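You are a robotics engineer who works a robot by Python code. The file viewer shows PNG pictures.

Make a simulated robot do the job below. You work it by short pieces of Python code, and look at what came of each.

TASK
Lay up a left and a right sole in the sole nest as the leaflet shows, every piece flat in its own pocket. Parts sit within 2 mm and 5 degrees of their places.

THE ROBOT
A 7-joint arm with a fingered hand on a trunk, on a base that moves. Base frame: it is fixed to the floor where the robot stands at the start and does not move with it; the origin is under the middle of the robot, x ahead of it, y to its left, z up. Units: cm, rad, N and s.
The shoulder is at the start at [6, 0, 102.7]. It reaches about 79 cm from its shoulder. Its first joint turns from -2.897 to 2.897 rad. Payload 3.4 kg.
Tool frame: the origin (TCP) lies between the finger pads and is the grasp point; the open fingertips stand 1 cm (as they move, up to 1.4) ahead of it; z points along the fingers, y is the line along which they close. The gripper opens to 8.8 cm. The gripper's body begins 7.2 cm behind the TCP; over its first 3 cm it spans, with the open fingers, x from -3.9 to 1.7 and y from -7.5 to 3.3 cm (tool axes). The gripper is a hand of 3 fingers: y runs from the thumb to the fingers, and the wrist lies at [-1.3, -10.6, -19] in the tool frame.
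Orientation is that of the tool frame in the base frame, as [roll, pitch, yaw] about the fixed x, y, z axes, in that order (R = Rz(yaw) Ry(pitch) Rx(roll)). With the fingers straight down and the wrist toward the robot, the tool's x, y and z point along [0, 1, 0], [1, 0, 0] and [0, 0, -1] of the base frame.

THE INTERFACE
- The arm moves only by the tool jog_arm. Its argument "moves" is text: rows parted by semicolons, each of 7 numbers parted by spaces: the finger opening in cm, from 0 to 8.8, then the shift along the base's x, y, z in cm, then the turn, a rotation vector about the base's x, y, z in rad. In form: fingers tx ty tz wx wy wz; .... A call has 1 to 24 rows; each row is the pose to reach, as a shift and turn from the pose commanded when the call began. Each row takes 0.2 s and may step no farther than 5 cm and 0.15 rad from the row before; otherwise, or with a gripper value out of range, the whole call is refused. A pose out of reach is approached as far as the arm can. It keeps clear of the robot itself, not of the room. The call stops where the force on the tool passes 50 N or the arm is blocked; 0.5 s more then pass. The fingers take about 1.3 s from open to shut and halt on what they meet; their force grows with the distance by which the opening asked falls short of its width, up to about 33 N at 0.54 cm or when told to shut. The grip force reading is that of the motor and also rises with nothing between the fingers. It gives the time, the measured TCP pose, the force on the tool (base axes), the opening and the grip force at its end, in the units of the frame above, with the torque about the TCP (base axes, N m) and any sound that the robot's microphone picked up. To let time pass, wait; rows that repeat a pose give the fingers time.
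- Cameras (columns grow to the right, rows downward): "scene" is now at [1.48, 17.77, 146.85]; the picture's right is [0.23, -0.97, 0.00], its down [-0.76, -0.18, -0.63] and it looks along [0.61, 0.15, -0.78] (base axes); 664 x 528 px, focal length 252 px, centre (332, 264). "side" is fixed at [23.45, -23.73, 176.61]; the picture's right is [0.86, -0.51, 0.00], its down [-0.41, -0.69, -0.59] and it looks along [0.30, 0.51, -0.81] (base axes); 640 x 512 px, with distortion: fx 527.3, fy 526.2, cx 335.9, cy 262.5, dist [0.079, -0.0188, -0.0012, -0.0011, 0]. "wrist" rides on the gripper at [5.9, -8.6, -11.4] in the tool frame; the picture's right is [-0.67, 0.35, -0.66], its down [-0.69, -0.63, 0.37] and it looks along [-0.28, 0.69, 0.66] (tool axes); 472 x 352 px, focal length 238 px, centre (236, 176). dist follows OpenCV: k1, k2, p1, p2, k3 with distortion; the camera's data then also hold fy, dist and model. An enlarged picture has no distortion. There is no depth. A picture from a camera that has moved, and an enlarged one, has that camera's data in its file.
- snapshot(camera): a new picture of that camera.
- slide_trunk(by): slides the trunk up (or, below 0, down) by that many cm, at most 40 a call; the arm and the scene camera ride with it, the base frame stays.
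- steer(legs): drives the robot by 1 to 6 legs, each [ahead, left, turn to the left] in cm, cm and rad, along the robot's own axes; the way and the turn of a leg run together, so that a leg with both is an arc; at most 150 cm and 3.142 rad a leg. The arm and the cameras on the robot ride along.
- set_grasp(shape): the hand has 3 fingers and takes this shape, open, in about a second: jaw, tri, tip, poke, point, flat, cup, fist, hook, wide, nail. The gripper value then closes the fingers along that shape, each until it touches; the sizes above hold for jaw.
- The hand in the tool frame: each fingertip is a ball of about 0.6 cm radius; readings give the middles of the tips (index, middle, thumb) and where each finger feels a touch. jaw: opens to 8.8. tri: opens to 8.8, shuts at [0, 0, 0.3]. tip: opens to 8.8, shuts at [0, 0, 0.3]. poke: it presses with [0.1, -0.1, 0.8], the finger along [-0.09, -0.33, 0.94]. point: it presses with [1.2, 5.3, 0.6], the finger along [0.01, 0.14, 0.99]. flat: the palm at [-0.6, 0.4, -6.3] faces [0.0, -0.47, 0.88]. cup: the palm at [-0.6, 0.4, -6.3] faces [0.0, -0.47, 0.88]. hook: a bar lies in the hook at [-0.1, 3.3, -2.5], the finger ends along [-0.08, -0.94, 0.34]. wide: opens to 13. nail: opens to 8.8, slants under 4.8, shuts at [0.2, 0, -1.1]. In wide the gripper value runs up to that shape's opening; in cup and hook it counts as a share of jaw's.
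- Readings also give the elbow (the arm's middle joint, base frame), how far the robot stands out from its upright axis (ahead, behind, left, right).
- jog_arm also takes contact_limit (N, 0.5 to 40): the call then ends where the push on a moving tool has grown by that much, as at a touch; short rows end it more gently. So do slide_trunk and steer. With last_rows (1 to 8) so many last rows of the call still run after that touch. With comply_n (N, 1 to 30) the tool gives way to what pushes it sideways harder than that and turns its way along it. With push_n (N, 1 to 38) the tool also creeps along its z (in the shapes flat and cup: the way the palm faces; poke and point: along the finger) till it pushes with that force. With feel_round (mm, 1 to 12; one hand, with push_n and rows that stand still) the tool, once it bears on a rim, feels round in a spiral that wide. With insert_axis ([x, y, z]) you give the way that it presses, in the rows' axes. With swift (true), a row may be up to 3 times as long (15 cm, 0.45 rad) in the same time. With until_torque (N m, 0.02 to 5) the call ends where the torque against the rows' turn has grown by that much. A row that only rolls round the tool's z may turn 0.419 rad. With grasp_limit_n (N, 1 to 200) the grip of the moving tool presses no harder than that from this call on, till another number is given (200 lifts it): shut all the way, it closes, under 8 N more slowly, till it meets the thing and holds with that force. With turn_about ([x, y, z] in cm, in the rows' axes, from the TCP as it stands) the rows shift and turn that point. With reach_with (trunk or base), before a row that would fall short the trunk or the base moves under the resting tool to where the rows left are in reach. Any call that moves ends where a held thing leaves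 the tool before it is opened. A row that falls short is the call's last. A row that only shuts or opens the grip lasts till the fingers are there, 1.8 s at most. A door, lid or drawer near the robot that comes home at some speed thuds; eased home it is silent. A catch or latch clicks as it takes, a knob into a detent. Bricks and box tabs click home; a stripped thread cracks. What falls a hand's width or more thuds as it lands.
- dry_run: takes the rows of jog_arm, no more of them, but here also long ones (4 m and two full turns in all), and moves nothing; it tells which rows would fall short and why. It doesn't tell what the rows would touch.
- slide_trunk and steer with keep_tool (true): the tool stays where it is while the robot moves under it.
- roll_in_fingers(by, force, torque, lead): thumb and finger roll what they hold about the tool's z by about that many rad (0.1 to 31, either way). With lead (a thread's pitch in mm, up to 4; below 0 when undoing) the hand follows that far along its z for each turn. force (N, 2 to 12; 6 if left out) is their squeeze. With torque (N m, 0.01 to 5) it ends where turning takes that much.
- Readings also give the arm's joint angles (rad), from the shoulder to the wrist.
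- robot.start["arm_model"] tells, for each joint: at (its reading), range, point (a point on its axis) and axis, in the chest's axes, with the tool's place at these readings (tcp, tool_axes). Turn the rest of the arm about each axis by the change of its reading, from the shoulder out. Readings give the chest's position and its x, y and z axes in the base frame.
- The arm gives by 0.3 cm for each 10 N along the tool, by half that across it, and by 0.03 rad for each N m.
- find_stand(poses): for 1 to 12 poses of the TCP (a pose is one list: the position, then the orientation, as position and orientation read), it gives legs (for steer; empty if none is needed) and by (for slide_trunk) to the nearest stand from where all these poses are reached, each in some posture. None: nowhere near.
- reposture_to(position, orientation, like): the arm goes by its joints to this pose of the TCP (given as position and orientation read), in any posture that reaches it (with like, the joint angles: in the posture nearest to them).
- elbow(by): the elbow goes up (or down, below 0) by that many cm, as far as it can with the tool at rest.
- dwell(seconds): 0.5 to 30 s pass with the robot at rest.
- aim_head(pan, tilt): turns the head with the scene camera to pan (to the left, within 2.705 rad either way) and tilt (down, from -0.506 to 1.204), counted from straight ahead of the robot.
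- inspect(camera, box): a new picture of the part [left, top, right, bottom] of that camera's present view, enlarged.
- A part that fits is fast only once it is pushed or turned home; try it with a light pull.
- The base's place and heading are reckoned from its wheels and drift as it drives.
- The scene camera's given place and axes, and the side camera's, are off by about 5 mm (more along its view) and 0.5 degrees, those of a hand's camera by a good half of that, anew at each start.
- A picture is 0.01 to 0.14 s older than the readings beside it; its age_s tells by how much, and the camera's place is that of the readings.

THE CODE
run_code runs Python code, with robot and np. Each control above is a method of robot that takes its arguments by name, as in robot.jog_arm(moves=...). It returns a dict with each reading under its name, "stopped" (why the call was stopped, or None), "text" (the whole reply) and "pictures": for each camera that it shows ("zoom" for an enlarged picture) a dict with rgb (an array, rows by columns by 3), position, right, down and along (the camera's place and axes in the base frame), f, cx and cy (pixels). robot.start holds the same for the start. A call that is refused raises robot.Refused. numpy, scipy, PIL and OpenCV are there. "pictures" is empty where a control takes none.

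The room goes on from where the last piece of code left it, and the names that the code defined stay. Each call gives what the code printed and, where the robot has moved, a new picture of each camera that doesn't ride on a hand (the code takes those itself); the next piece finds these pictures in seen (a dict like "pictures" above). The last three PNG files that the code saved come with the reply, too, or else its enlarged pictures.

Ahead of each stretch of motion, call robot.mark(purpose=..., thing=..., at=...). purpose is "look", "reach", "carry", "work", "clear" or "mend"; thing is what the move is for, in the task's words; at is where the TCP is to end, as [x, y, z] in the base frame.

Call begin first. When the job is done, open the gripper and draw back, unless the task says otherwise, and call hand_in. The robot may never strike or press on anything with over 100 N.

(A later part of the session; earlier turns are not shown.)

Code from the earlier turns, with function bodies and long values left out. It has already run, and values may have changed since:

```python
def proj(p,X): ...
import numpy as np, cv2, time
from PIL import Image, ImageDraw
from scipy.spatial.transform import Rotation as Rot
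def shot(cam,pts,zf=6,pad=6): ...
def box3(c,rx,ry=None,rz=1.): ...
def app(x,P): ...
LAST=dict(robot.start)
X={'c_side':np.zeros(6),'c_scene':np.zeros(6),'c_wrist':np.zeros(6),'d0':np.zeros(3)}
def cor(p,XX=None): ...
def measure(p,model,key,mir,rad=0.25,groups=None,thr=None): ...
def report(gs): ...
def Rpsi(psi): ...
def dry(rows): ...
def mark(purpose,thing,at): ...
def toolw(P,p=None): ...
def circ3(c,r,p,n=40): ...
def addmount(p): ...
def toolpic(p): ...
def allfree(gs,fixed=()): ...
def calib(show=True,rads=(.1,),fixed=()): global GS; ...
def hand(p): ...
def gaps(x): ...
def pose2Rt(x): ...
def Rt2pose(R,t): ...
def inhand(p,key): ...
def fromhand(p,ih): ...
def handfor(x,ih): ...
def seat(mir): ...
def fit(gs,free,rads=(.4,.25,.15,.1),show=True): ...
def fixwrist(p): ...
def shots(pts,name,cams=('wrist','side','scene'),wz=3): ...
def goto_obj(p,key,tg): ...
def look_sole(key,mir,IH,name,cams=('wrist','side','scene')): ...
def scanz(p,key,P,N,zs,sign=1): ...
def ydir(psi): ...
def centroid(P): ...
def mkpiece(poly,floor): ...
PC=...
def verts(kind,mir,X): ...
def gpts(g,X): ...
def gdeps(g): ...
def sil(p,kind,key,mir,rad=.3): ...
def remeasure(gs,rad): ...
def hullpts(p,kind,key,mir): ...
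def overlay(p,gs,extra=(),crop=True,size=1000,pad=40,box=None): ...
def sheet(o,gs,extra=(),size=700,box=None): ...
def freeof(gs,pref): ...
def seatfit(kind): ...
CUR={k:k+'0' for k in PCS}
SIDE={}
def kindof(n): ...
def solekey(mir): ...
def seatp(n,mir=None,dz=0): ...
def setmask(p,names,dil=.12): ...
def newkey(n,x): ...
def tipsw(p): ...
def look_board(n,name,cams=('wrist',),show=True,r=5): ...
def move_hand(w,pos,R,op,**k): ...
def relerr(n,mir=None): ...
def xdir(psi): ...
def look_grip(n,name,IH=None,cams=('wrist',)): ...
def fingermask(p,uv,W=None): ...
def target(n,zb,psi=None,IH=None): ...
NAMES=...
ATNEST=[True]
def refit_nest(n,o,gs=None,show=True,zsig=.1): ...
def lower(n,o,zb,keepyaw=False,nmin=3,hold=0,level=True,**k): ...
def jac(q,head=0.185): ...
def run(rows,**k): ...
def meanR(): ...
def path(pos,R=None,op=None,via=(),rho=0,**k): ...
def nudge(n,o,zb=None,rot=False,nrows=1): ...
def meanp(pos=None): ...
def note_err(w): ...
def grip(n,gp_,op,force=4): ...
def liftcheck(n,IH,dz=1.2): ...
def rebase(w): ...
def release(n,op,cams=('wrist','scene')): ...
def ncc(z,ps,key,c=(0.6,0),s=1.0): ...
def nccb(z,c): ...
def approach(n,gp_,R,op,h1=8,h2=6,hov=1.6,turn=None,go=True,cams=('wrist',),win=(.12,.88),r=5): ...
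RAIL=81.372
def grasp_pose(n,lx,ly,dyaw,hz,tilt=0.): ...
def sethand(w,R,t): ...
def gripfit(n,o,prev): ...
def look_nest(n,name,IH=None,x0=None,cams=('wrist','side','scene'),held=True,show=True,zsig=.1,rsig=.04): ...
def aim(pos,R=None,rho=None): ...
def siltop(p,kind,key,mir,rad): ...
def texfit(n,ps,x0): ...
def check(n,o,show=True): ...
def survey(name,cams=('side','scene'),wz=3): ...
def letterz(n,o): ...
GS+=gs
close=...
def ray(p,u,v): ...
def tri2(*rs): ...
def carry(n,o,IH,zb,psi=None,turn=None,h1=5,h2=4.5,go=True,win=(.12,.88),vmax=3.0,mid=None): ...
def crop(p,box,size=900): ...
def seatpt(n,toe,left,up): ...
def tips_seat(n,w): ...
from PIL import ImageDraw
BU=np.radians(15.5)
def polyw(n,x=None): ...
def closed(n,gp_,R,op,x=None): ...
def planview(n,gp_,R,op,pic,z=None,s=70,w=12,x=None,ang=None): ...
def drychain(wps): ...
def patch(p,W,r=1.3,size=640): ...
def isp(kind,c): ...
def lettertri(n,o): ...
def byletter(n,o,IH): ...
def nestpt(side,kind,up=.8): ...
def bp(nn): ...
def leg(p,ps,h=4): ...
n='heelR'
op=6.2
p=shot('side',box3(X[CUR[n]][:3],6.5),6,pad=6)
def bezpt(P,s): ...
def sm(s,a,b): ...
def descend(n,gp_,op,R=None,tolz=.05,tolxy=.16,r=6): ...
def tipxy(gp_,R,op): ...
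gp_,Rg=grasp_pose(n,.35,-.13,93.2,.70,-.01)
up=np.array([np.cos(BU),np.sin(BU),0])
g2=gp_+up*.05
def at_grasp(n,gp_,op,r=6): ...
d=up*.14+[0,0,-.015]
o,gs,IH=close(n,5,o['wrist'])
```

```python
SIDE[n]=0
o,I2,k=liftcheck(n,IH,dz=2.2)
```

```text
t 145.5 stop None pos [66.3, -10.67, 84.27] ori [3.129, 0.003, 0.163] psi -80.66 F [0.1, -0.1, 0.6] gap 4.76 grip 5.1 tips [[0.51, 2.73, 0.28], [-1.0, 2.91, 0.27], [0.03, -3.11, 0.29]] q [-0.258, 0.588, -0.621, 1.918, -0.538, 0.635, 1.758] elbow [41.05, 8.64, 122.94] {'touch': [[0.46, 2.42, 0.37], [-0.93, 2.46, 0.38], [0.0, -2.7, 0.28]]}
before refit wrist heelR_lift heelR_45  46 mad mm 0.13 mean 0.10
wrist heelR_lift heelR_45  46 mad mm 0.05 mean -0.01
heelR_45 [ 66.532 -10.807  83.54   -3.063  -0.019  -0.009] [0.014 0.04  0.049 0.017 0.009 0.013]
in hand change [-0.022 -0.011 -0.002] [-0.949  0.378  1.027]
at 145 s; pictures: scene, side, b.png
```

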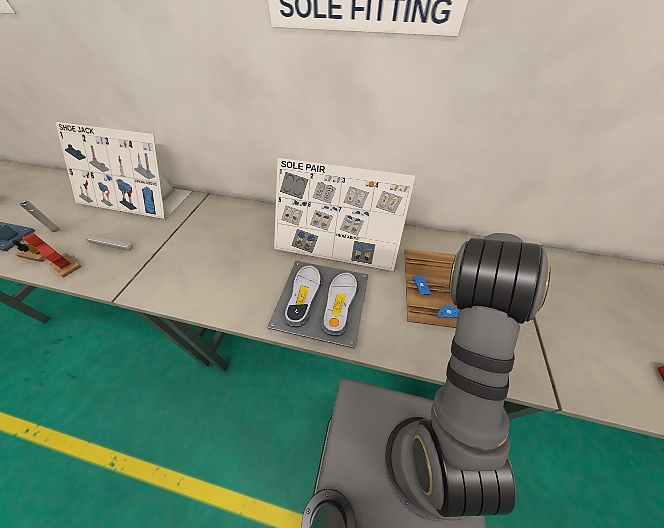

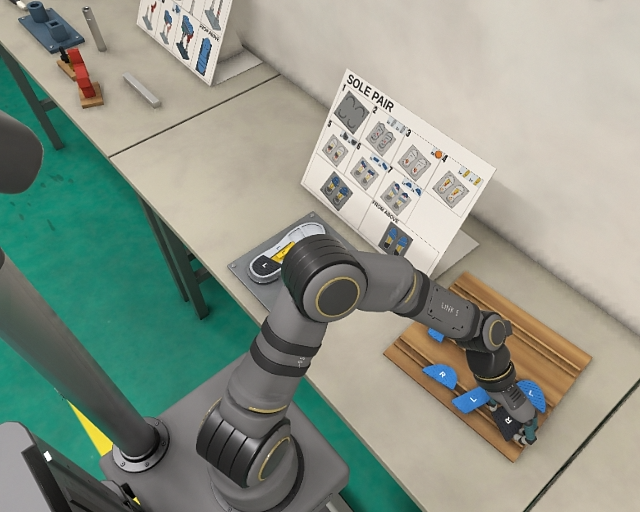

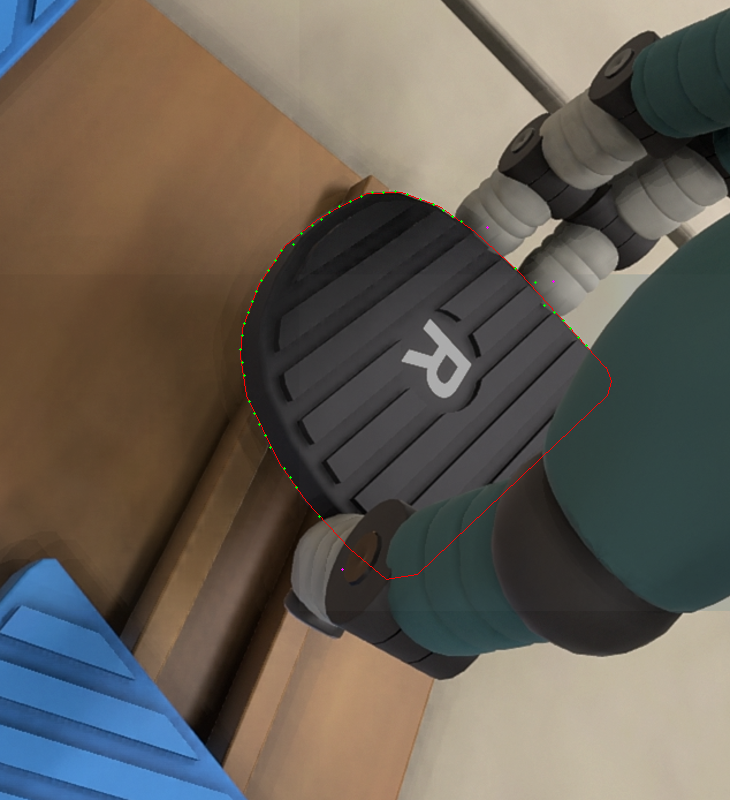

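```python
key=CUR[n];X[key]=fromhand(o['wrist'],IH)
res=texfit(n,[o['wrist']],X[key].copy());x,q=res[0];print(q,x-X[key])
X[key][[0,1,3]]=x[[0,1,3]];IH=inhand(o['wrist'],key);print(IH[1])
def carry_rows(n,IH,zb,mid,h1=4,h2=4,N=24,sign=1,wmax=.147,lead=0):
    tg=target(n,zb);R,t=handfor(tg,IH);p0=np.array(LAST['position']);d,dR=aim(t,R,0)
    y=dR.apply([1,0,0]);a=np.arctan2(y[1],y[0])
    if sign*a<0 and abs(a)>1: a+=2*np.pi*sign
    tilt=(Rot.from_rotvec([0,0,-a])*dR).as_rotvec()
    P=[np.zeros(3),[0,0,h1]]+([np.array(mid)-p0] if mid is not None else [])+[d+[0,0,h2],d]
    S=np.linspace(0,1,400);Q=np.array([bezpt(P,s) for s in S]);L=np.r_[0,np.cumsum(np.linalg.norm(np.diff(Q,axis=0),axis=1))]
    i=np.arange(1,N+1);vp=np.minimum(1,np.minimum(i/4.5,(N+1-i)/5.5));sp_=np.cumsum(vp)/vp.sum()
    for ramp in(5,4,3,2.5,2,1.5):
        vr=np.minimum(1,np.minimum(i/ramp,(N+1-lead-i).clip(0)/ramp))
        if abs(a)/vr.sum()<wmax: break
    sr=np.cumsum(vr)/vr.sum();print('turn',np.degrees(a),'per row',abs(a)/vr.sum(),'cm per row',L[-1]/vp.sum(),'ramp',ramp)
    rows=[]
    for f,g in zip(sp_,sr):
        q=np.array([np.interp(f*L[-1],L,Q[:,k]) for k in range(3)])
        rows.append([0,*q,*(Rot.from_rotvec([0,0,a*g])*Rot.from_rotvec(tilt*g)).as_rotvec()])
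    return rows,t
rows,t=carry_rows(n,IH,1.1,[71,18,89]);print(np.round(np.array(rows)[:,1:4]+LAST['position'],1).tolist());d=dry(rows)
```

```text
0.72244984 [-0.016  0.053  0.    -0.03   0.     0.   ]
[0.258 0.05  0.687]
turn 186.97434529170454 per row 0.1456838367009376 cm per row 2.528903675000981 ramp 2.5
[[66.3, -10.5, 84.8], [66.4, -9.6, 85.5], [66.5, -8.0, 86.1], [66.5, -5.8, 86.6], [66.4, -3.4, 87.0], [66.1, -0.9, 87.4], [65.7, 1.6, 87.6], [65.2, 4.1, 87.8], [64.5, 6.5, 87.9], [63.8, 8.9, 88.1], [62.9, 11.3, 88.1], [61.8, 13.6, 88.2], [60.7, 15.9, 88.1], [59.5, 18.1, 88.1], [58.1, 20.2, 88.0], [56.6, 22.3, 87.9], [55.1, 24.2, 87.7], [53.4, 26.1, 87.5], [51.6, 27.9, 87.1], [49.9, 29.4, 86.7], [48.5, 30.5, 86.2], [47.5, 31.2, 85.7], [47.0, 31.6, 85.1], [46.8, 31.6, 84.6]]
every row is in reach
fingertips at the last pose, as now bent (base frame): [[45.6, 34.2, 84.4], [47.0, 34.7, 84.4], [47.7, 28.7, 84.3]]
at 145 s; pictures: scene, side
```

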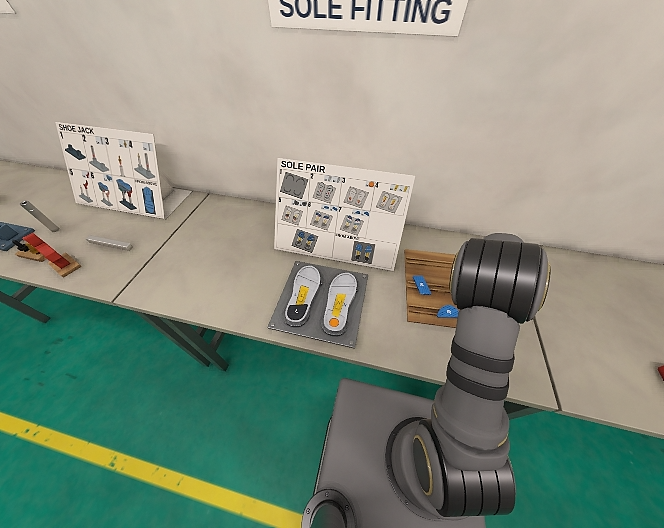

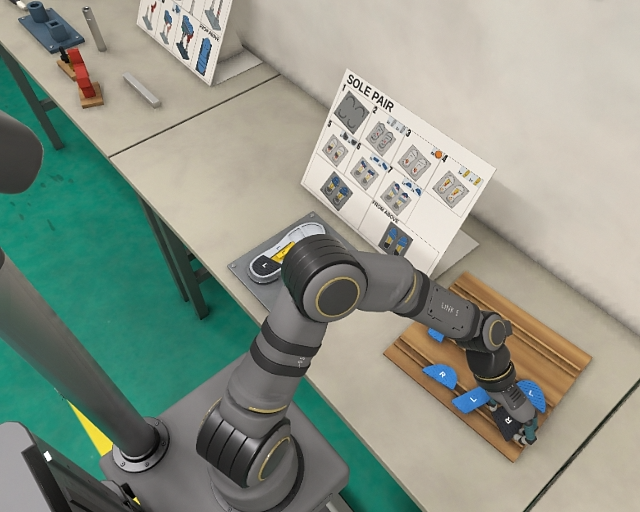

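```python
mark('carry',NAMES[n],t-[0,0,1.1]);ATNEST[0]=True;r=run(rows)
o,gs=look_nest(n,n+'_hover',IH,zsig=.2,rsig=.06);note_err(o['wrist'])
```

```text
t 150.9 stop None pos [46.83, 31.74, 84.59] ori [3.129, 0.004, -2.856] psi 106.37 F [0.3, 0.6, -0.6] gap 4.61 grip 4.9 tips [[0.41, 2.87, 0.2], [-1.01, 2.93, 0.35], [0.03, -3.11, 0.29]] q [0.653, 0.681, 1.187, 2.218, 0.017, 0.422, -1.316] elbow [41.59, -1.44, 122.14] {'touch': [[0.51, 2.4, 0.33], [-0.89, 2.54, 0.42], [-0.07, -2.63, 0.35]]}
wrist heelR_hover heelR_46  47 mad mm 0.06 mean -0.02
side heelR_hover heelR_46  49 mad mm 0.10 mean -0.03
scene heelR_hover heelR_46  58 mad mm 0.10 mean -0.00
sole moved [0.    0.    0.    0.001]
tips z vs sole top [1.492 1.349 1.331] in hand [0.279 0.076 0.657] change [ 0.021  0.026 -0.03 ] [ 0.392  2.053 -1.76 ]
heelR vs seat: toe -0.041 left 0.127 up 1.321 cm, yaw 1.58 deg, tilt [-0.8  1.8] deg, min gap -0.110, bottom vs sole top 0.89..1.10
landing error [-0.035  0.088 -0.129] rot [ 0.004  0.    -0.002]
at 151 s; pictures: scene, side, a.png
```

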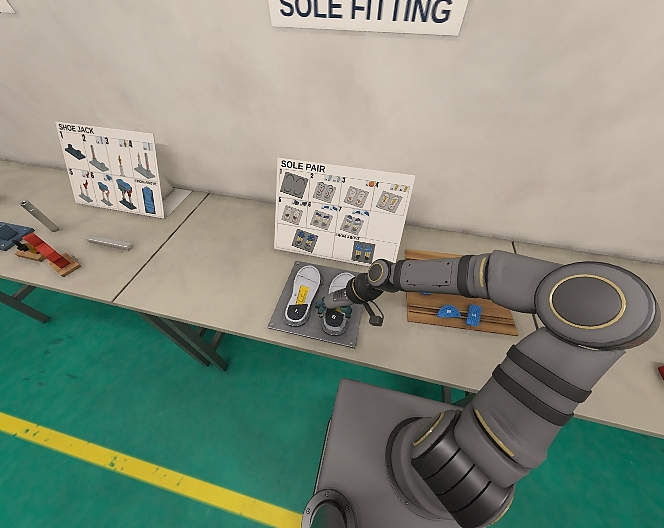

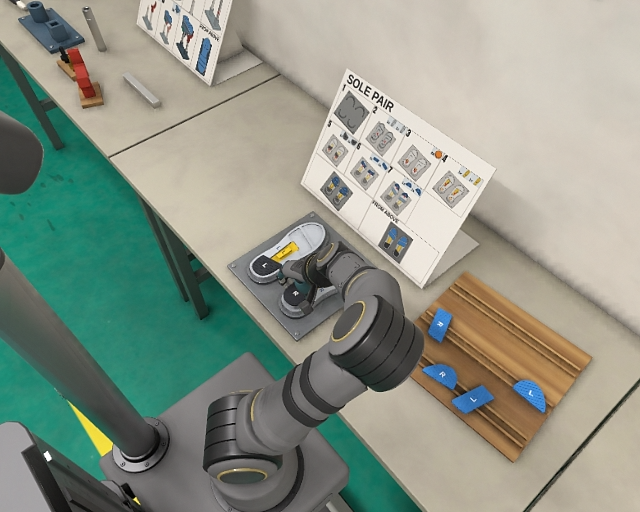

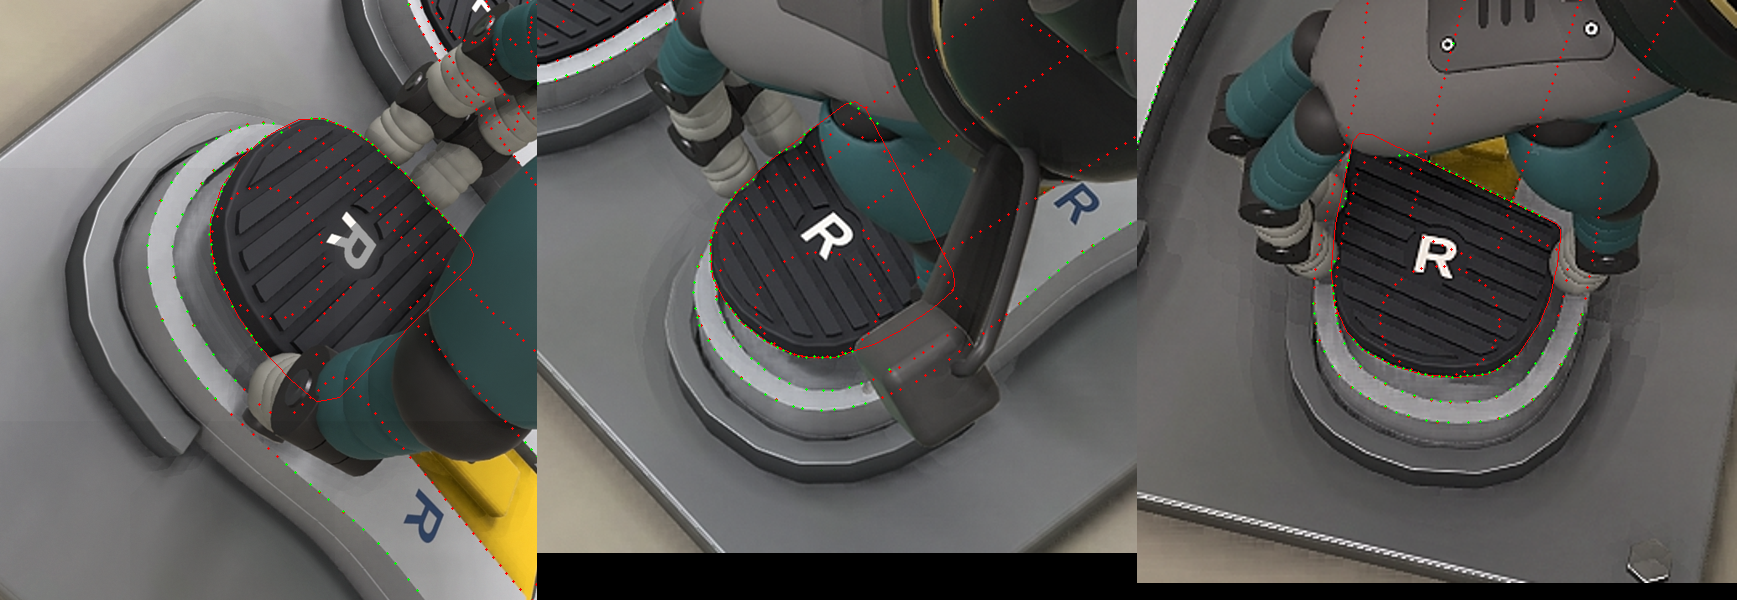

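```python
lettertri(n,o)
print(tips_seat(n,o['wrist']))
```

```text
wrist q 0.86 offset [-0.025 -0.032  0.   ] yaw 1.96
   side q 0.94 offset [-0.027 -0.02   0.   ] yaw 0.59
   scene q 0.91 offset [-0.023  0.004  0.   ] yaw 2.29
heelR letter vs fit (toe,left,up) [-0.004  0.012 -0.056] [0.003, 0.011, 0.009]
[[-0.432  2.891  1.492]
 [ 0.977  3.085  1.349]
 [ 0.502 -3.026  1.331]]
at 151 s; pictures: none, as the robot has not moved
```

```python
def padview(p,x,kind,m,z,s=110,w=7,outline=True):
    q=cor(p);uu,vv=np.meshgrid(np.arange(int(w*s)),np.arange(int(w*s)))
    L=np.dstack([-(vv-w*s/2)/s,-(uu-w*s/2)/s,np.full(uu.shape,z)]);W=app(x,L.reshape(-1,3)).reshape(L.shape)
    uv=(proj(q,W)-.5).astype(np.float32);im=cv2.remap(p['rgb'],uv[...,0],uv[...,1],cv2.INTER_CUBIC)
    im=(255*(im/255.)**.6).astype(np.uint8)
    if outline:
        im=Image.fromarray(im);d=ImageDraw.Draw(im);P=PC[kind]['poly']*[1,-1 if m else 1]
        d.line([(w*s/2-s*b,w*s/2-s*a) for a,b in np.r_[P,P[:1]]],fill=(255,0,0));im=np.array(im)
    return im
x=X[CUR[n]]
Image.fromarray(np.hstack([padview(p,x,'heel',0,.5,s=90) for p in o.values()])).save('a.png')
wl=[g['p'] for g in GS if g['p'].get('name')=='heelR_hover' and g['p']['cam']=='wrist'][0]
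Image.fromarray(np.hstack([padview(wl,np.r_[X['heelR0'][:4],0,0],'heel',0,.5,s=90),padview(p,np.r_[X['heelR0'][:4],0,0],'heel',0,.5,s=90)])).save('b.png')
```

```text
at 151 s; pictures: a.png, b.png
```

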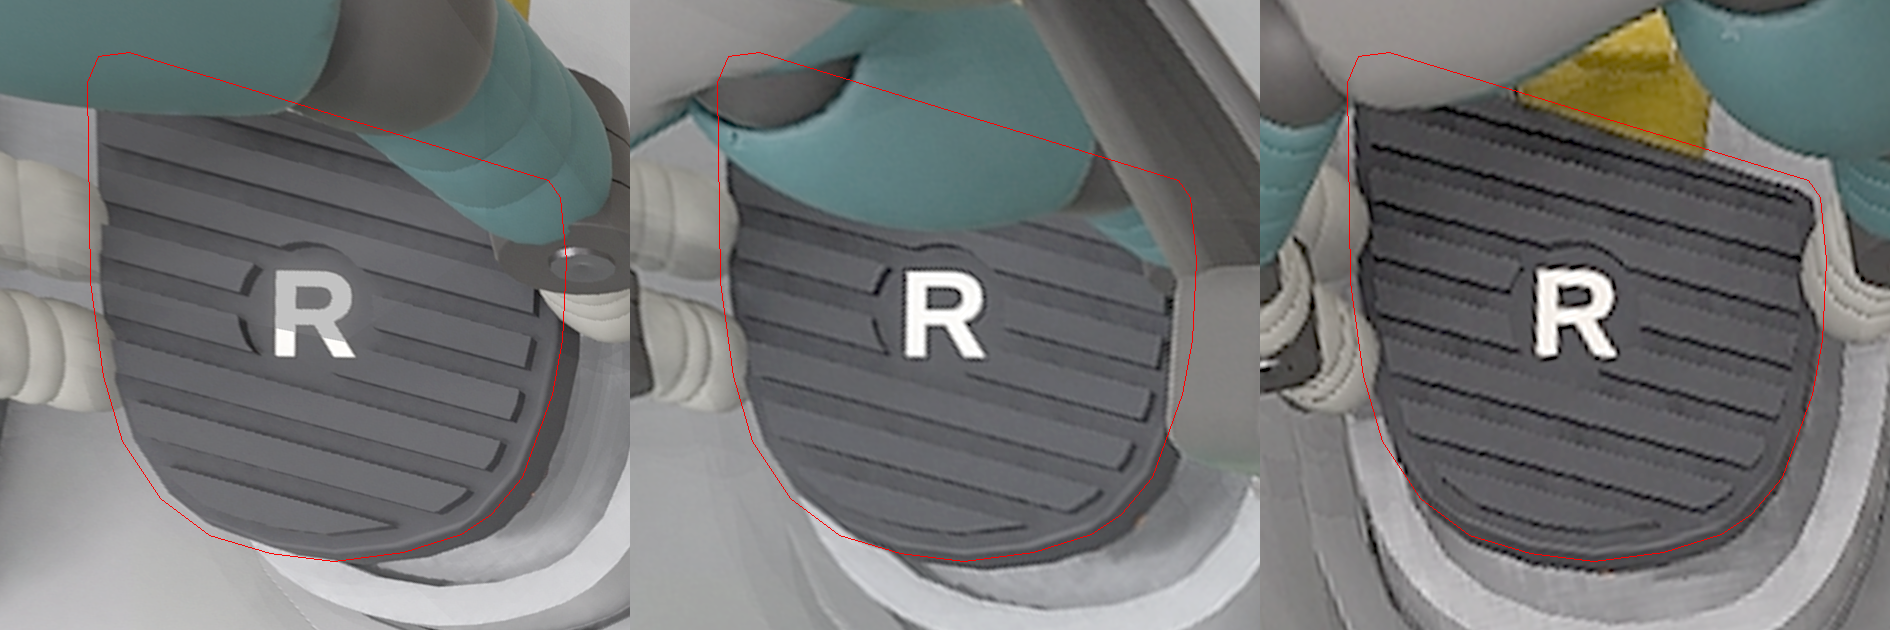

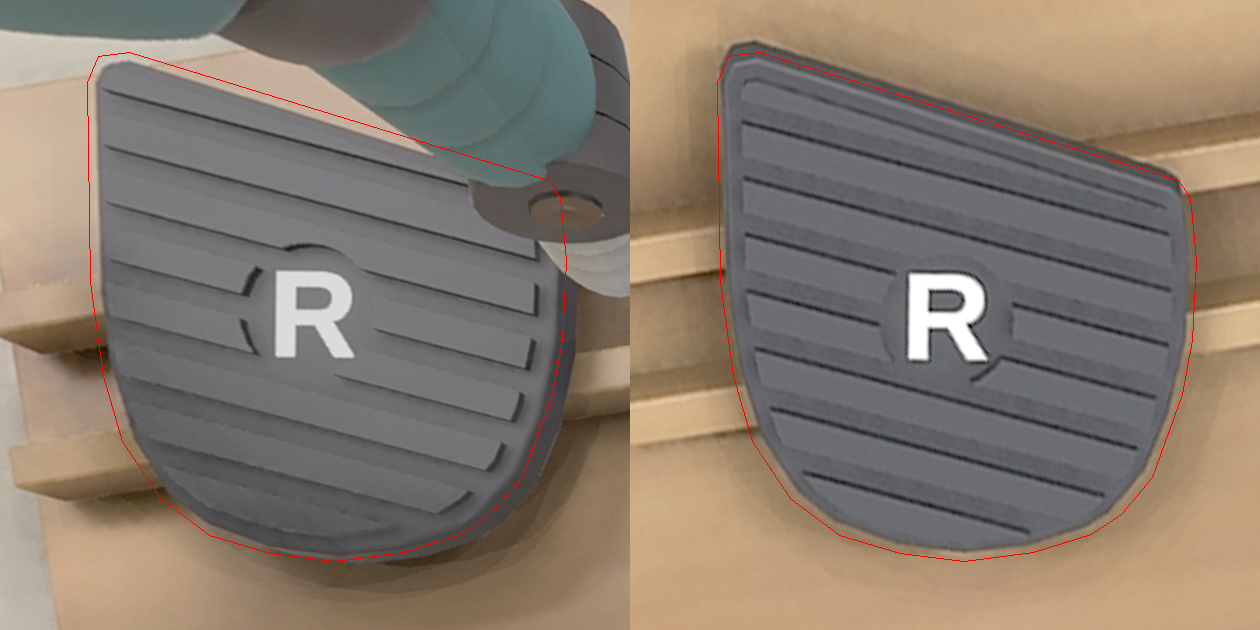

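```python
def stripe(p,x,kind,m,a0,box=(-2.0,1.2,-1.8,1.6),z=.55,s=60,w=7,span=8):
    im=cv2.cvtColor(padview(p,x,kind,m,z,s=s,w=w,outline=False),cv2.COLOR_RGB2GRAY).astype(float)
    hp=cv2.GaussianBlur(im,(0,0),1)-cv2.GaussianBlur(im,(0,0),4)
    uu,vv=np.meshgrid(np.arange(im.shape[1]),np.arange(im.shape[0]));Xp=-(vv-w*s/2)/s;Yp=-(uu-w*s/2)/s
    k=(Xp>box[0])&(Xp<box[1])&(Yp>box[2])&(Yp<box[3])&(np.hypot(Xp,Yp)>.95)
    P=PC[kind]['poly']*[1,-1 if m else 1];mk=np.zeros(im.shape,np.uint8);cv2.fillPoly(mk,[np.round(np.c_[w*s/2-s*P[:,1],w*s/2-s*P[:,0]]).astype(np.int32)],1)
    k&=cv2.erode(mk,np.ones((int(s*.9),)*2,np.uint8))>0;hp=np.clip(hp,-8,8)
    A=a0+np.arange(-span,span,.1);sc_=[]
    for a in np.radians(A):
        t=(Xp[k]*np.cos(a)+Yp[k]*np.sin(a)+5)*s;i=t.astype(int);f=t-i
        num=np.bincount(i,hp[k]*(1-f),700)+np.bincount(i+1,hp[k]*f,700);den=np.bincount(i,1-f,700)+np.bincount(i+1,f,700)
        sc_.append((num**2/(den+5)).sum())
    return A[np.argmax(sc_)],max(sc_)/(hp[k]**2).sum()
xb=np.r_[X['heelR0'][:4],0,0]
print('board',stripe(wl,xb,'heel',0,-13),stripe(p,xb,'heel',0,-13))
for q in o.values(): print(q['cam'],stripe(q,x,'heel',0,-13,box=(-2.2,.6,-1.8,1.8)))
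```

```text
board (np.float64(-14.700000000000022), np.float64(0.871412875851604)) (np.float64(-14.700000000000022), np.float64(0.8476103494119666))
wrist (np.float64(-14.700000000000022), np.float64(0.8543178086273339))
side (np.float64(-14.700000000000022), np.float64(0.8272953574058689))
scene (np.float64(-14.800000000000022), np.float64(0.7803368245573319))
at 151 s; pictures: none, as the robot has not moved
```

```python
X[CUR[n]][2]-=.025
IH=nudge(n,o,zb=0.30,rot='level',nrows=3)
o,gs=look_nest(n,n+'_low',IH,zsig=.03,rsig=.01);note_err(o['wrist']);byletter(n,o,IH);print(tips_seat(n,o['wrist']))
x=X[CUR[n]]
for q in o.values(): print(q['cam'],stripe(q,x,'heel',0,-13,box=(-2.2,.6,-1.8,1.8)))
```

```text
cmd [ 0.025 -0.093 -0.727] [ 0.016 -0.032 -0.03 ]
t 151.9 stop None pos [46.92, 31.64, 83.86] ori [3.125, 0.041, -2.882] psi 104.91 F [0.1, 0.6, -0.6] gap 4.62 grip 4.8 tips [[0.41, 2.87, 0.2], [-1.01, 2.93, 0.35], [0.03, -3.11, 0.29]] q [0.661, 0.679, 1.183, 2.257, 0.012, 0.346, -1.321] elbow [41.78, -1.67, 121.96] {'touch': [[0.56, 2.4, 0.3], [-0.92, 2.49, 0.39], [0.05, -2.62, 0.38]]}
wrist heelR_low heelR_47  37 mad mm 0.04 mean 0.00
side heelR_low heelR_47  41 mad mm 0.13 mean -0.06
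scene heelR_low heelR_47  46 mad mm 0.12 mean 0.04
sole moved [-0.001 -0.004  0.    -0.   ]
tips z vs sole top [0.834 0.744 0.658] in hand [0.278 0.085 0.664] change [-0.002  0.009 -0.018] [-0.039 -0.104  0.595]
heelR vs seat: toe 0.076 left 0.048 up 0.649 cm, yaw -0.51 deg, tilt [ 0.2 -0.2] deg, min gap -0.011, bottom vs sole top 0.32..0.34
landing error [ 0.048  0.09  -0.049] rot [ 0.002 -0.002  0.001]
from grip: heelR vs seat: toe 0.076 left 0.039 up 0.631 cm, yaw 0.08 deg, tilt [ 0.1 -0.1] deg, min gap 0.009, bottom vs sole top 0.30..0.32
   wrist q 0.86 offset [-0.021 -0.016  0.   ] yaw 1.51
   side q 0.93 offset [-0.023 -0.005  0.   ] yaw 0.32
   scene q 0.88 offset [-0.018  0.003  0.   ] yaw 2.94
letter vs grip [-0.014  0.009 -0.028] [0.006, 0.009, 0.003]
heelR vs seat: toe 0.062 left 0.047 up 0.603 cm, yaw 0.08 deg, tilt [ 0.1 -0.1] deg, min gap 0.011, bottom vs sole top 0.28..0.29
[[-0.262  2.809  0.834]
 [ 1.156  2.966  0.744]
 [ 0.524 -3.13   0.658]]
wrist (np.float64(-14.900000000000022), np.float64(0.8511509327198594))
side (np.float64(-14.900000000000022), np.float64(0.824283844694669))
scene (np.float64(-14.900000000000022), np.float64(0.7962051181366908))
at 152 s; pictures: scene, side
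```

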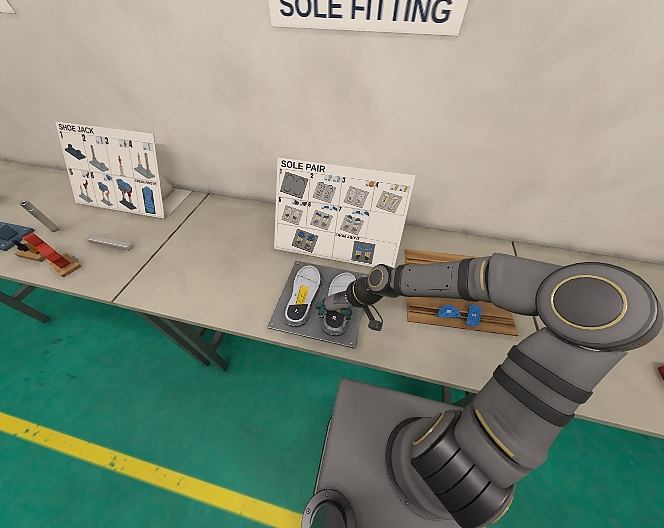

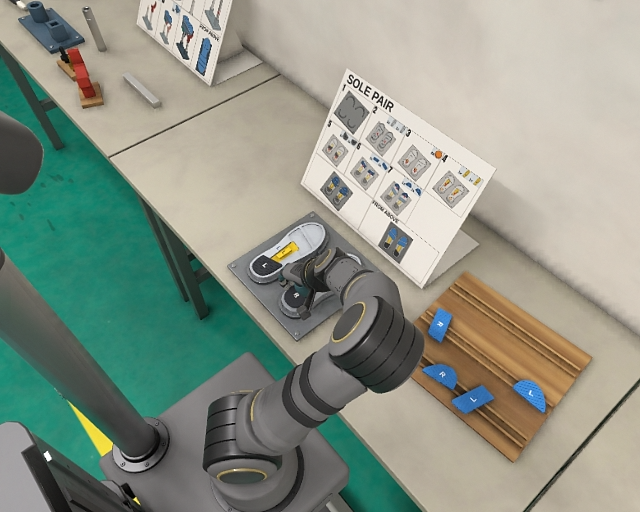

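```python
o2,gs=release(n,6.4,cams=('wrist','side','scene'))
res=letterz(n,o2)
x=np.r_[seatp(n),0,0]
for q in o2.values(): print(q['cam'],stripe(q,x,'heel',0,-13,box=(-2.2,.6,-1.8,1.8)))
```

```text
t 153.0 stop None pos [46.9, 31.64, 83.86] ori [3.125, 0.041, -2.882] psi 104.91 F [-0.9, 0.4, 0.1] gap 6.44 grip 0.1 tips [[0.48, 3.78, 0.34], [-0.96, 3.79, 0.46], [-0.1, -3.81, 0.28]] q [0.661, 0.679, 1.183, 2.257, 0.012, 0.346, -1.321] elbow [41.78, -1.67, 121.96] {}
   wrist q 0.88 offset [0.089 0.117 0.   ] yaw 0.93
   side q 0.94 offset [0.079 0.105 0.   ] yaw 0.99
   scene q 0.91 offset [0.098 0.063 0.   ] yaw 1.81
heelR middle vs seat (toe,left,up) [0.05  0.057 0.083] [0.004, 0.01, 0.008]
wrist (np.float64(-15.20000000000002), np.float64(0.8061524194381584))
side (np.float64(-15.100000000000021), np.float64(0.7870514027212734))
scene (np.float64(-15.40000000000002), np.float64(0.7920598091422724))
at 153 s; pictures: scene, side, a.png
```

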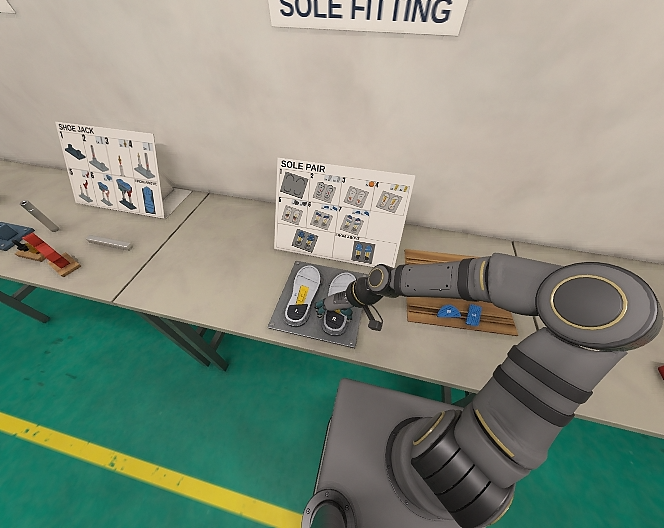

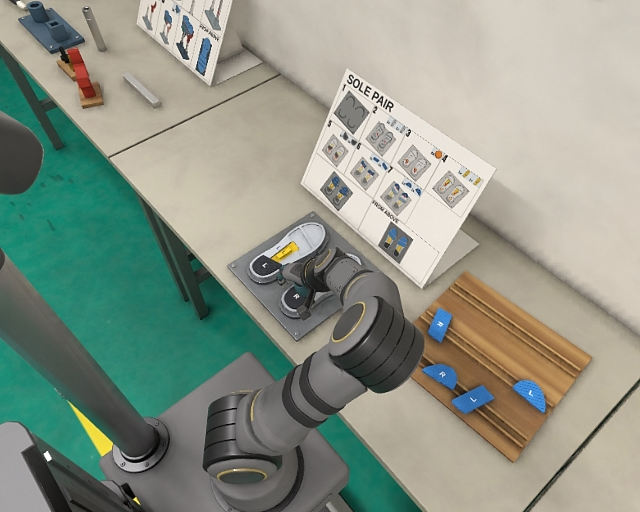

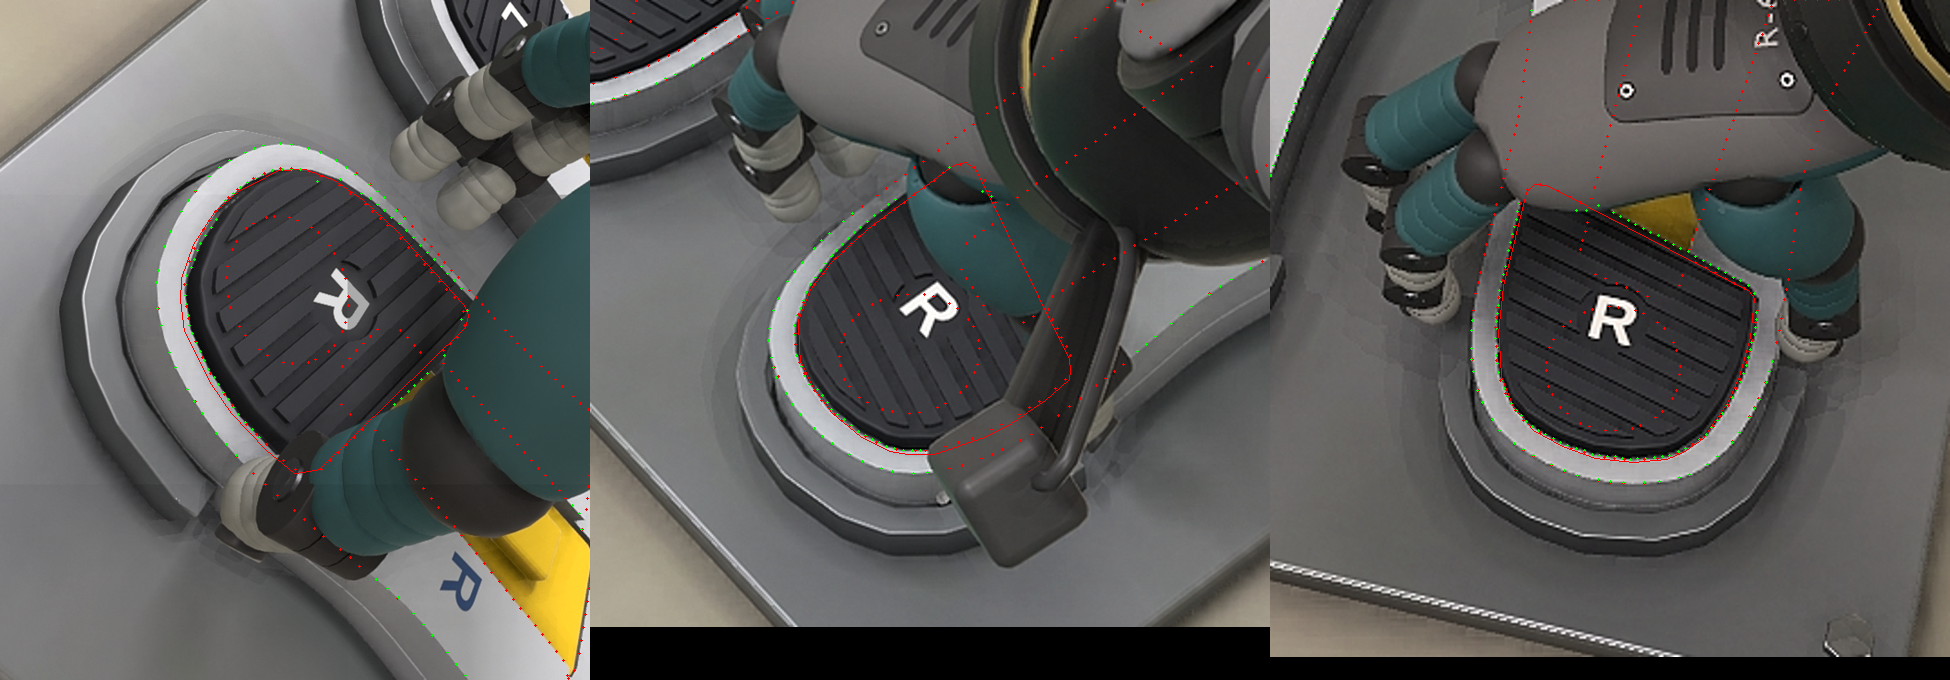

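```python
from scipy.optimize import least_squares
from scipy.ndimage import map_coordinates
def hp_img(p,s1=1.,s2=5.):
    g=cv2.cvtColor(p['rgb'],cv2.COLOR_RGB2GRAY).astype(np.float32);g=np.log(g+10)
    return np.clip(cv2.GaussianBlur(g,(0,0),s1)-cv2.GaussianBlur(g,(0,0),s2*s1),-.25,.25)
def ispad(kind,c):
    c=c.astype(float);R,G,B=c[...,0],c[...,1],c[...,2];S=R+G+B+1
    if kind=='heel': return (c.max(-1)<88)&(B-R>1)&(G-R<7)
    return ((B-R)/S>.12)&(B>G*1.12)
def tex6(n,oa,xa,ob,xb,show=True,margin=.3):
    kind,m=kindof(n);P=PC[kind]['poly']*[1,-1 if m else 1];s=30;w=9
    mk=np.zeros((w*s,w*s),np.uint8);cv2.fillPoly(mk,[np.round(np.c_[w*s/2+s*P[:,0],w*s/2+s*P[:,1]]).astype(np.int32)],1)
    mk=cv2.erode(mk,cv2.getStructuringElement(cv2.MORPH_ELLIPSE,(int(2*margin*s)+1,)*2))>0
    vv,uu=np.nonzero(mk);L=np.c_[(uu-w*s/2)/s,(vv-w*s/2)/s,np.full(len(uu),.56)];sets=[]
    for c in ob:
        if c not in oa: continue
        pa,pb=cor(oa[c]),cor(ob[c]);ok=np.ones(len(L),bool)
        for q,x in((pa,xa),(pb,xb)):
            uv=proj(q,app(x,L))-.5;col=np.stack([map_coordinates(cv2.GaussianBlur(q['rgb'][...,i].astype(np.float32),(0,0),1.5),uv[:,::-1].T,order=1) for i in range(3)],-1)
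            good=ispad(kind,col)|(np.hypot(L[:,0],L[:,1])<.8)&(col.min(-1)>60)&(abs(col[:,1]-col[:,0])<25)
            im=np.ones(mk.shape,np.uint8);im[vv,uu]=good;im=cv2.morphologyEx(im,cv2.MORPH_CLOSE,np.ones((5,5),np.uint8));im=cv2.erode(im,np.ones((9,9),np.uint8));ok&=im[vv,uu]>0
        if ok.sum()>1500: sets.append((c,pa,pb,L[ok]))
    x=np.array(xb,float)
    for bl in(3,1.8,1.):
        T=[]
        for c,pa,pb,Lk in sets:
            ppc=pa['f']/np.linalg.norm(np.array(pa['position'])-xa[:3]);s1=max(.8,bl*.025*ppc)
            A=hp_img(pa,s1);Bm=hp_img(pb,s1);t=map_coordinates(A,(proj(pa,app(xa,Lk))-.5)[:,::-1].T,order=1);T.append((t/t.std(),Bm))
        def rs(x,sp=False):
            out=[]
            for (c,pa,pb,Lk),(t,Bm) in zip(sets,T):
                v=map_coordinates(Bm,(proj(pb,app(x,Lk))-.5)[:,::-1].T,order=1);out.append(v/v.std()-t)
            return out if sp else np.concatenate(out)
        r=least_squares(lambda d:rs(x+d*[1,1,1,.4,.4,.4]),np.zeros(6),loss='soft_l1',f_scale=.5,diff_step=None,x_scale=.05,jac=lambda d:np.stack([(rs(x+(d+e*.006)*[1,1,1,.4,.4,.4])-rs(x+(d-e*.006)*[1,1,1,.4,.4,.4]))/.012 for e in np.eye(6)],1),max_nfev=25)
        x=x+r.x*[1,1,1,.4,.4,.4]
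    print([(s_[0],len(s_[3]),round(float(1-(e**2).mean()/2),2)) for s_,e in zip(sets,rs(x,True))])
    X[CUR[n]]=x;relerr(n)
    sp=seatp(n);Z=app(x,np.c_[P,np.zeros(len(P))])[:,2]-sp[2];i=Z.argmax();j=Z.argmin();print('highest',P[i],round(Z[i],3),'lowest',P[j],round(Z[j],3))
    return x
ks=sorted([k for k in X if k.startswith(n+'_')],key=lambda k:int(k.split('_')[1]));print(ks)
xlow=fromhand(o['wrist'],IH)
x0=np.r_[seatp(n),0,0]+[.04,.06,.1,0,0,0]
xr=tex6(n,o,xlow,o2,x0)
```

```text
['heelR_44', 'heelR_45', 'heelR_46', 'heelR_47', 'heelR_48']
[('wrist', 13711, 0.97), ('side', 10234, 0.96), ('scene', 9213, 0.95)]
heelR vs seat: toe 0.080 left 0.053 up 0.107 cm, yaw -0.17 deg, tilt [ 0.6 -2.4] deg, min gap 0.000, bottom vs sole top -0.33..-0.09
highest [2.917 2.065] 0.235 lowest [-2.734 -0.215] -0.009
at 153 s; pictures: none, as the robot has not moved
```

```python
def press_rows(n,toe,left,drag,psi,op0,op1,h0=1.25,h1=.72,rise=.5):
    """tips come down on the pad around (toe,left); drag = (toe,left) shift while going down"""
    R=Rpsi(psi)*Rot.from_rotvec([-.02,0,0]);p0=np.array(LAST['position']);sp=seatp(n)
    a=seatpt(n,toe,left,h0+.33);b=seatpt(n,toe+drag[0],left+drag[1],h1+.33)
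    da,dR=aim(a,R);db,_=aim(b,R);wv=dR.as_rotvec()
    P=[np.zeros(3),[0,0,da[2]+rise],da+[0,0,rise],da];rows=[];N=max(5,int(np.ceil(np.linalg.norm(da[:2])/.5)),int(np.ceil(np.linalg.norm(wv)/.07))+1)
    for i in range(1,N+1):
        s=i/N;f=np.clip((i-1)/(N-1.5),0,1);rows.append([op0+(op1-op0)*f,*bezpt(P,s),*(wv*f)])
    for i in range(1,6): rows.append([op1,*(da+(db-da)*i/5),*wv])
    return rows,b
rows,b=press_rows(n,1.15,.35,(-.3,-.1),105,6.4,1.2)
print(np.round(rows,2));d=dry(rows)
mark('mend',NAMES[n],b);r=run(rows,contact_limit=3)
print(r['stopped'])
o3=shots(box3(seatp(n)[:3]+[0,0,.8],5.5),n+'_press',('wrist','side','scene'),wz=4)
def regsole(o2):
    for p in o2.values(): p['usemask']=True;setmask(p,list(SIDE))
    gs=[measure(p,'sole',solekey(q),q,.25) for p in o2.values() for q in(0,1)];gs=[g for g in gs if g is not None and len(g['uv'])>25]
    return fit(gs,{p['e']:None for p in o2.values() if 'e' in p},rads=(.25,.15,.08),show=False)
gs=regsole(o3);report(gs)
if r['stopped']: rebase(o3['wrist'])
else: note_err(o3['wrist'])
print(tips_seat(n,o3['wrist']))
sheet(o3,gs,size=640,box=box3(seatp(n)[:3]+[0,0,.8],3.8,rz=.5)).save('a.png')
xr2=tex6(n,o2,xr,o3,np.r_[seatp(n),0,0])
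```

```text
[[ 6.4   0.08  0.06  0.52 -0.    0.    0.  ]
 [ 4.91  0.27  0.2   0.82 -0.    0.01  0.  ]
 [ 3.43  0.5   0.36  0.9  -0.    0.02  0.  ]
 [ 1.94  0.69  0.5   0.82 -0.01  0.03  0.  ]
 [ 1.2   0.77  0.56  0.58 -0.01  0.04  0.  ]
 [ 1.2   0.71  0.53  0.47 -0.01  0.04  0.  ]
 [ 1.2   0.66  0.5   0.37 -0.01  0.04  0.  ]
 [ 1.2   0.6   0.47  0.26 -0.01  0.04  0.  ]
 [ 1.2   0.55  0.44  0.16 -0.01  0.04  0.  ]
 [ 1.2   0.49  0.41  0.05 -0.01  0.04  0.  ]]
every row is in reach
fingertips at the last pose, as now bent (base frame): [[45.9, 35.5, 83.7], [47.3, 35.9, 83.6], [48.3, 28.3, 83.6]]
t 155.5 stop stopped in row 10: the force on the tool changed by as much as was asked; the commanded pose now lies on the row's line, as far along as the tool got pos [47.45, 32.02, 84.22] ori [3.123, 0.001, -2.882] psi 104.87 F [-0.3, 0.6, 2.3] gap 1.12 grip 0.1 tips [[0.54, 1.12, 0.35], [-1.02, 1.19, 0.28], [-0.07, -1.22, 0.29]] q [0.627, 0.695, 1.159, 2.196, 0.014, 0.41, -1.302] elbow [42.18, -1.47, 121.75] {'touch': [None, None, [0.32, -1.48, 0.91]]}
stopped in row 10: the force on the tool changed by as much as was asked; the commanded pose now lies on the row's line, as far along as the tool got
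wrist heelR_press soleR  94 mad mm 0.05 mean -0.00
wrist heelR_press soleL m 35 mad mm 0.07 mean -0.07
side heelR_press soleR  53 mad mm 0.02 mean -0.02
side heelR_press soleL m 46 mad mm 0.20 mean 0.04
scene heelR_press soleR  109 mad mm 0.05 mean 0.00
scene heelR_press soleL m 209 mad mm 0.05 mean -0.01
reading-hand [-0.095  0.042  0.033]
[[ 0.377  1.338  1.   ]
 [ 1.929  1.511  1.074]
 [ 1.142 -0.957  1.024]]
[('wrist', 10846, 0.94), ('side', 8673, 0.96), ('scene', 9033, 0.97)]
heelR vs seat: toe 0.022 left -0.008 up 0.020 cm, yaw -0.58 deg, tilt [-0.4 -0. ] deg, min gap 0.033, bottom vs sole top -0.32..-0.28
highest [-0.285 -2.752] 0.04 lowest [2.579 2.531] -0.001
at 155 s; pictures: scene, side, a.png
```

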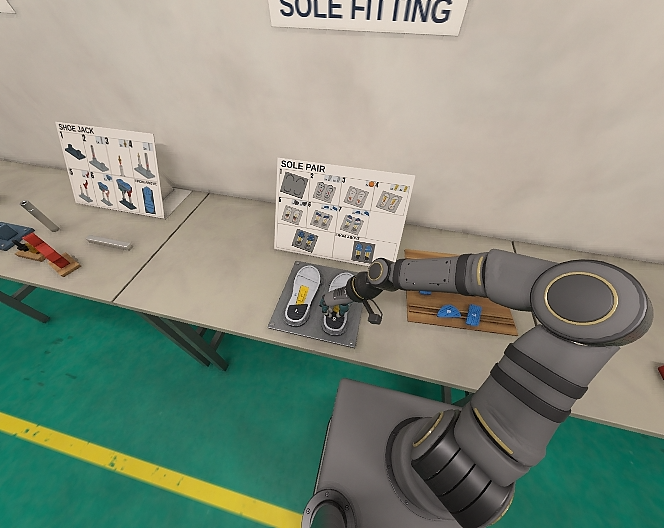

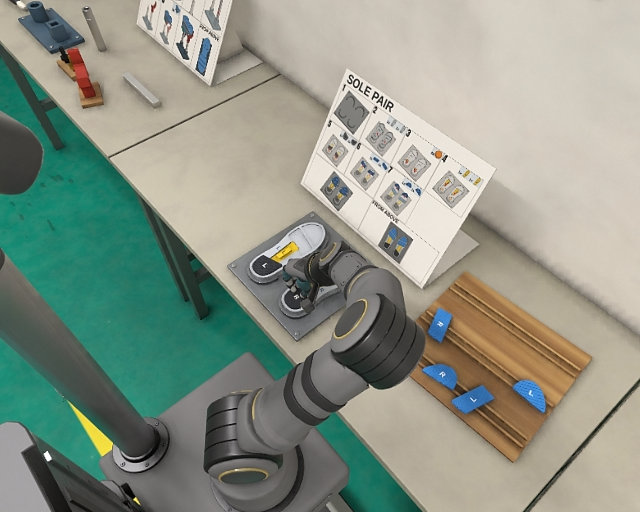

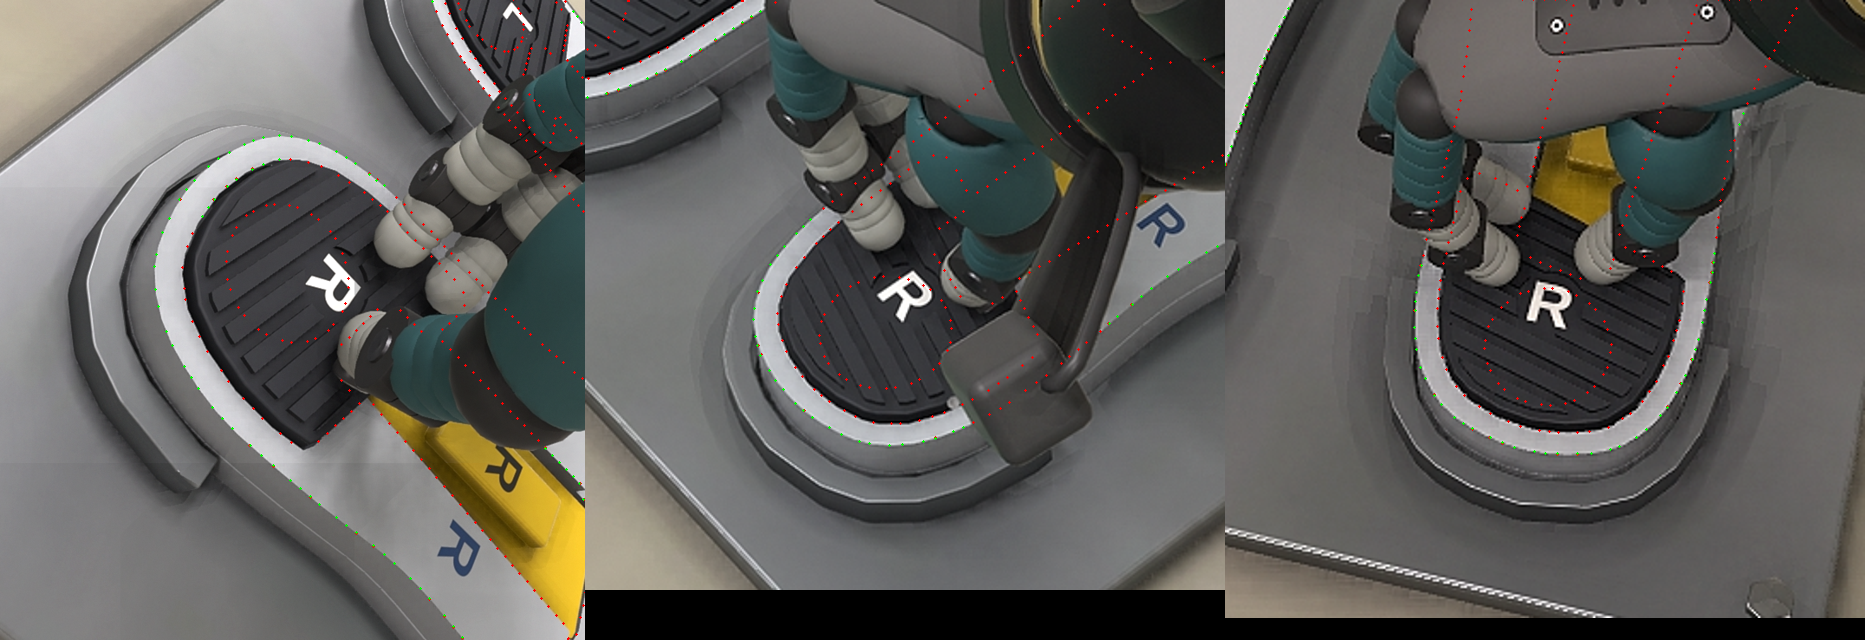

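```python
n='ballR';ATNEST[0]=False
ims=[]
for nn,lx,ly,dy,op in(('ballR',-.1,0,100,7.7),('ballL',.1,0,-86,7.7),('ballL',-.1,-.35,-2,3.8)):
    g,R=grasp_pose(nn,lx,ly,dy,.70,tilt=-.012);print(g,np.degrees(X[CUR[nn]][3])+dy)
    ims.append(planview(nn,g,R,op,[q['p'] for q in GS if q['p']['cam']=='side' and 0][0] if 0 else shot('side',box3(X[CUR[nn]][:3],6.5),6,pad=6),s=52))
Image.fromarray(np.hstack([np.array(i) for i in ims])).save('a.png')
p0=np.array(LAST['position']);base=[(p0+[0,0,4],105)]
A_=base+[(np.array([60,20,88.]),67)]+leg(bp('ballR'),30)+[(np.array([63,22,88.]),70)]+leg(nestpt(0,'ball'),111)
print('A');drychain(A_)
for ps in(-76,-70):
    print('B',ps);drychain(A_+[(np.array([63,16,88.]),60)]+leg(bp('ballL'),ps+88.5)+[(np.array([62,12,88.]),-20),(np.array([58,28,88.]),-50)]+leg(nestpt(1,'ball'),ps))
```

```text
[69.043 11.683 82.072] 30.31019814119763
ballR travel, normal off (deg) [(np.float64(0.37), -5), (np.float64(0.52), -7), (np.float64(0.39), -11)] s of closed tips [ 3.83  4.05 -3.95]
[64.633 -4.056 82.072] 12.749816768982441
ballL travel, normal off (deg) [(np.float64(0.42), 14), (np.float64(0.51), -9), (np.float64(0.53), 4)] s of closed tips [ 4.09  3.93 -3.92]
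[65.009 -4.201 82.072] 96.74981676898244
ballL travel, normal off (deg) [(np.float64(0.15), -11), (np.float64(0.44), -11), (np.float64(0.24), -11)] s of closed tips [ 0.2   1.58 -0.01]
A
9 every row is in reach
fingertips at the last pose, as now bent (base frame): [[55.5, 34.0, 87.3], [56.9, 34.6, 87.3], [56.8, 32.0, 87.3]]
B -76
18 would fall short: row 16, 17, 18 (row 16: joint 6 at its end (1 is at the shoulder); short by 4.4 cm and 1.518 rad; another posture of the arm reaches the last pose; with reach_with the robot looks for a place from which the rows are in reach)
fingertips at the last pose, as now bent (base frame): [[55.1, 43.4, 87.3], [53.7, 42.9, 87.3], [54.1, 45.5, 87.3]]
B -70
18 every row is in reach
fingertips at the last pose, as now bent (base frame): [[55.2, 43.4, 87.3], [53.8, 42.8, 87.3], [53.9, 45.4, 87.3]]
at 155 s; pictures: scene, side, a.png
```

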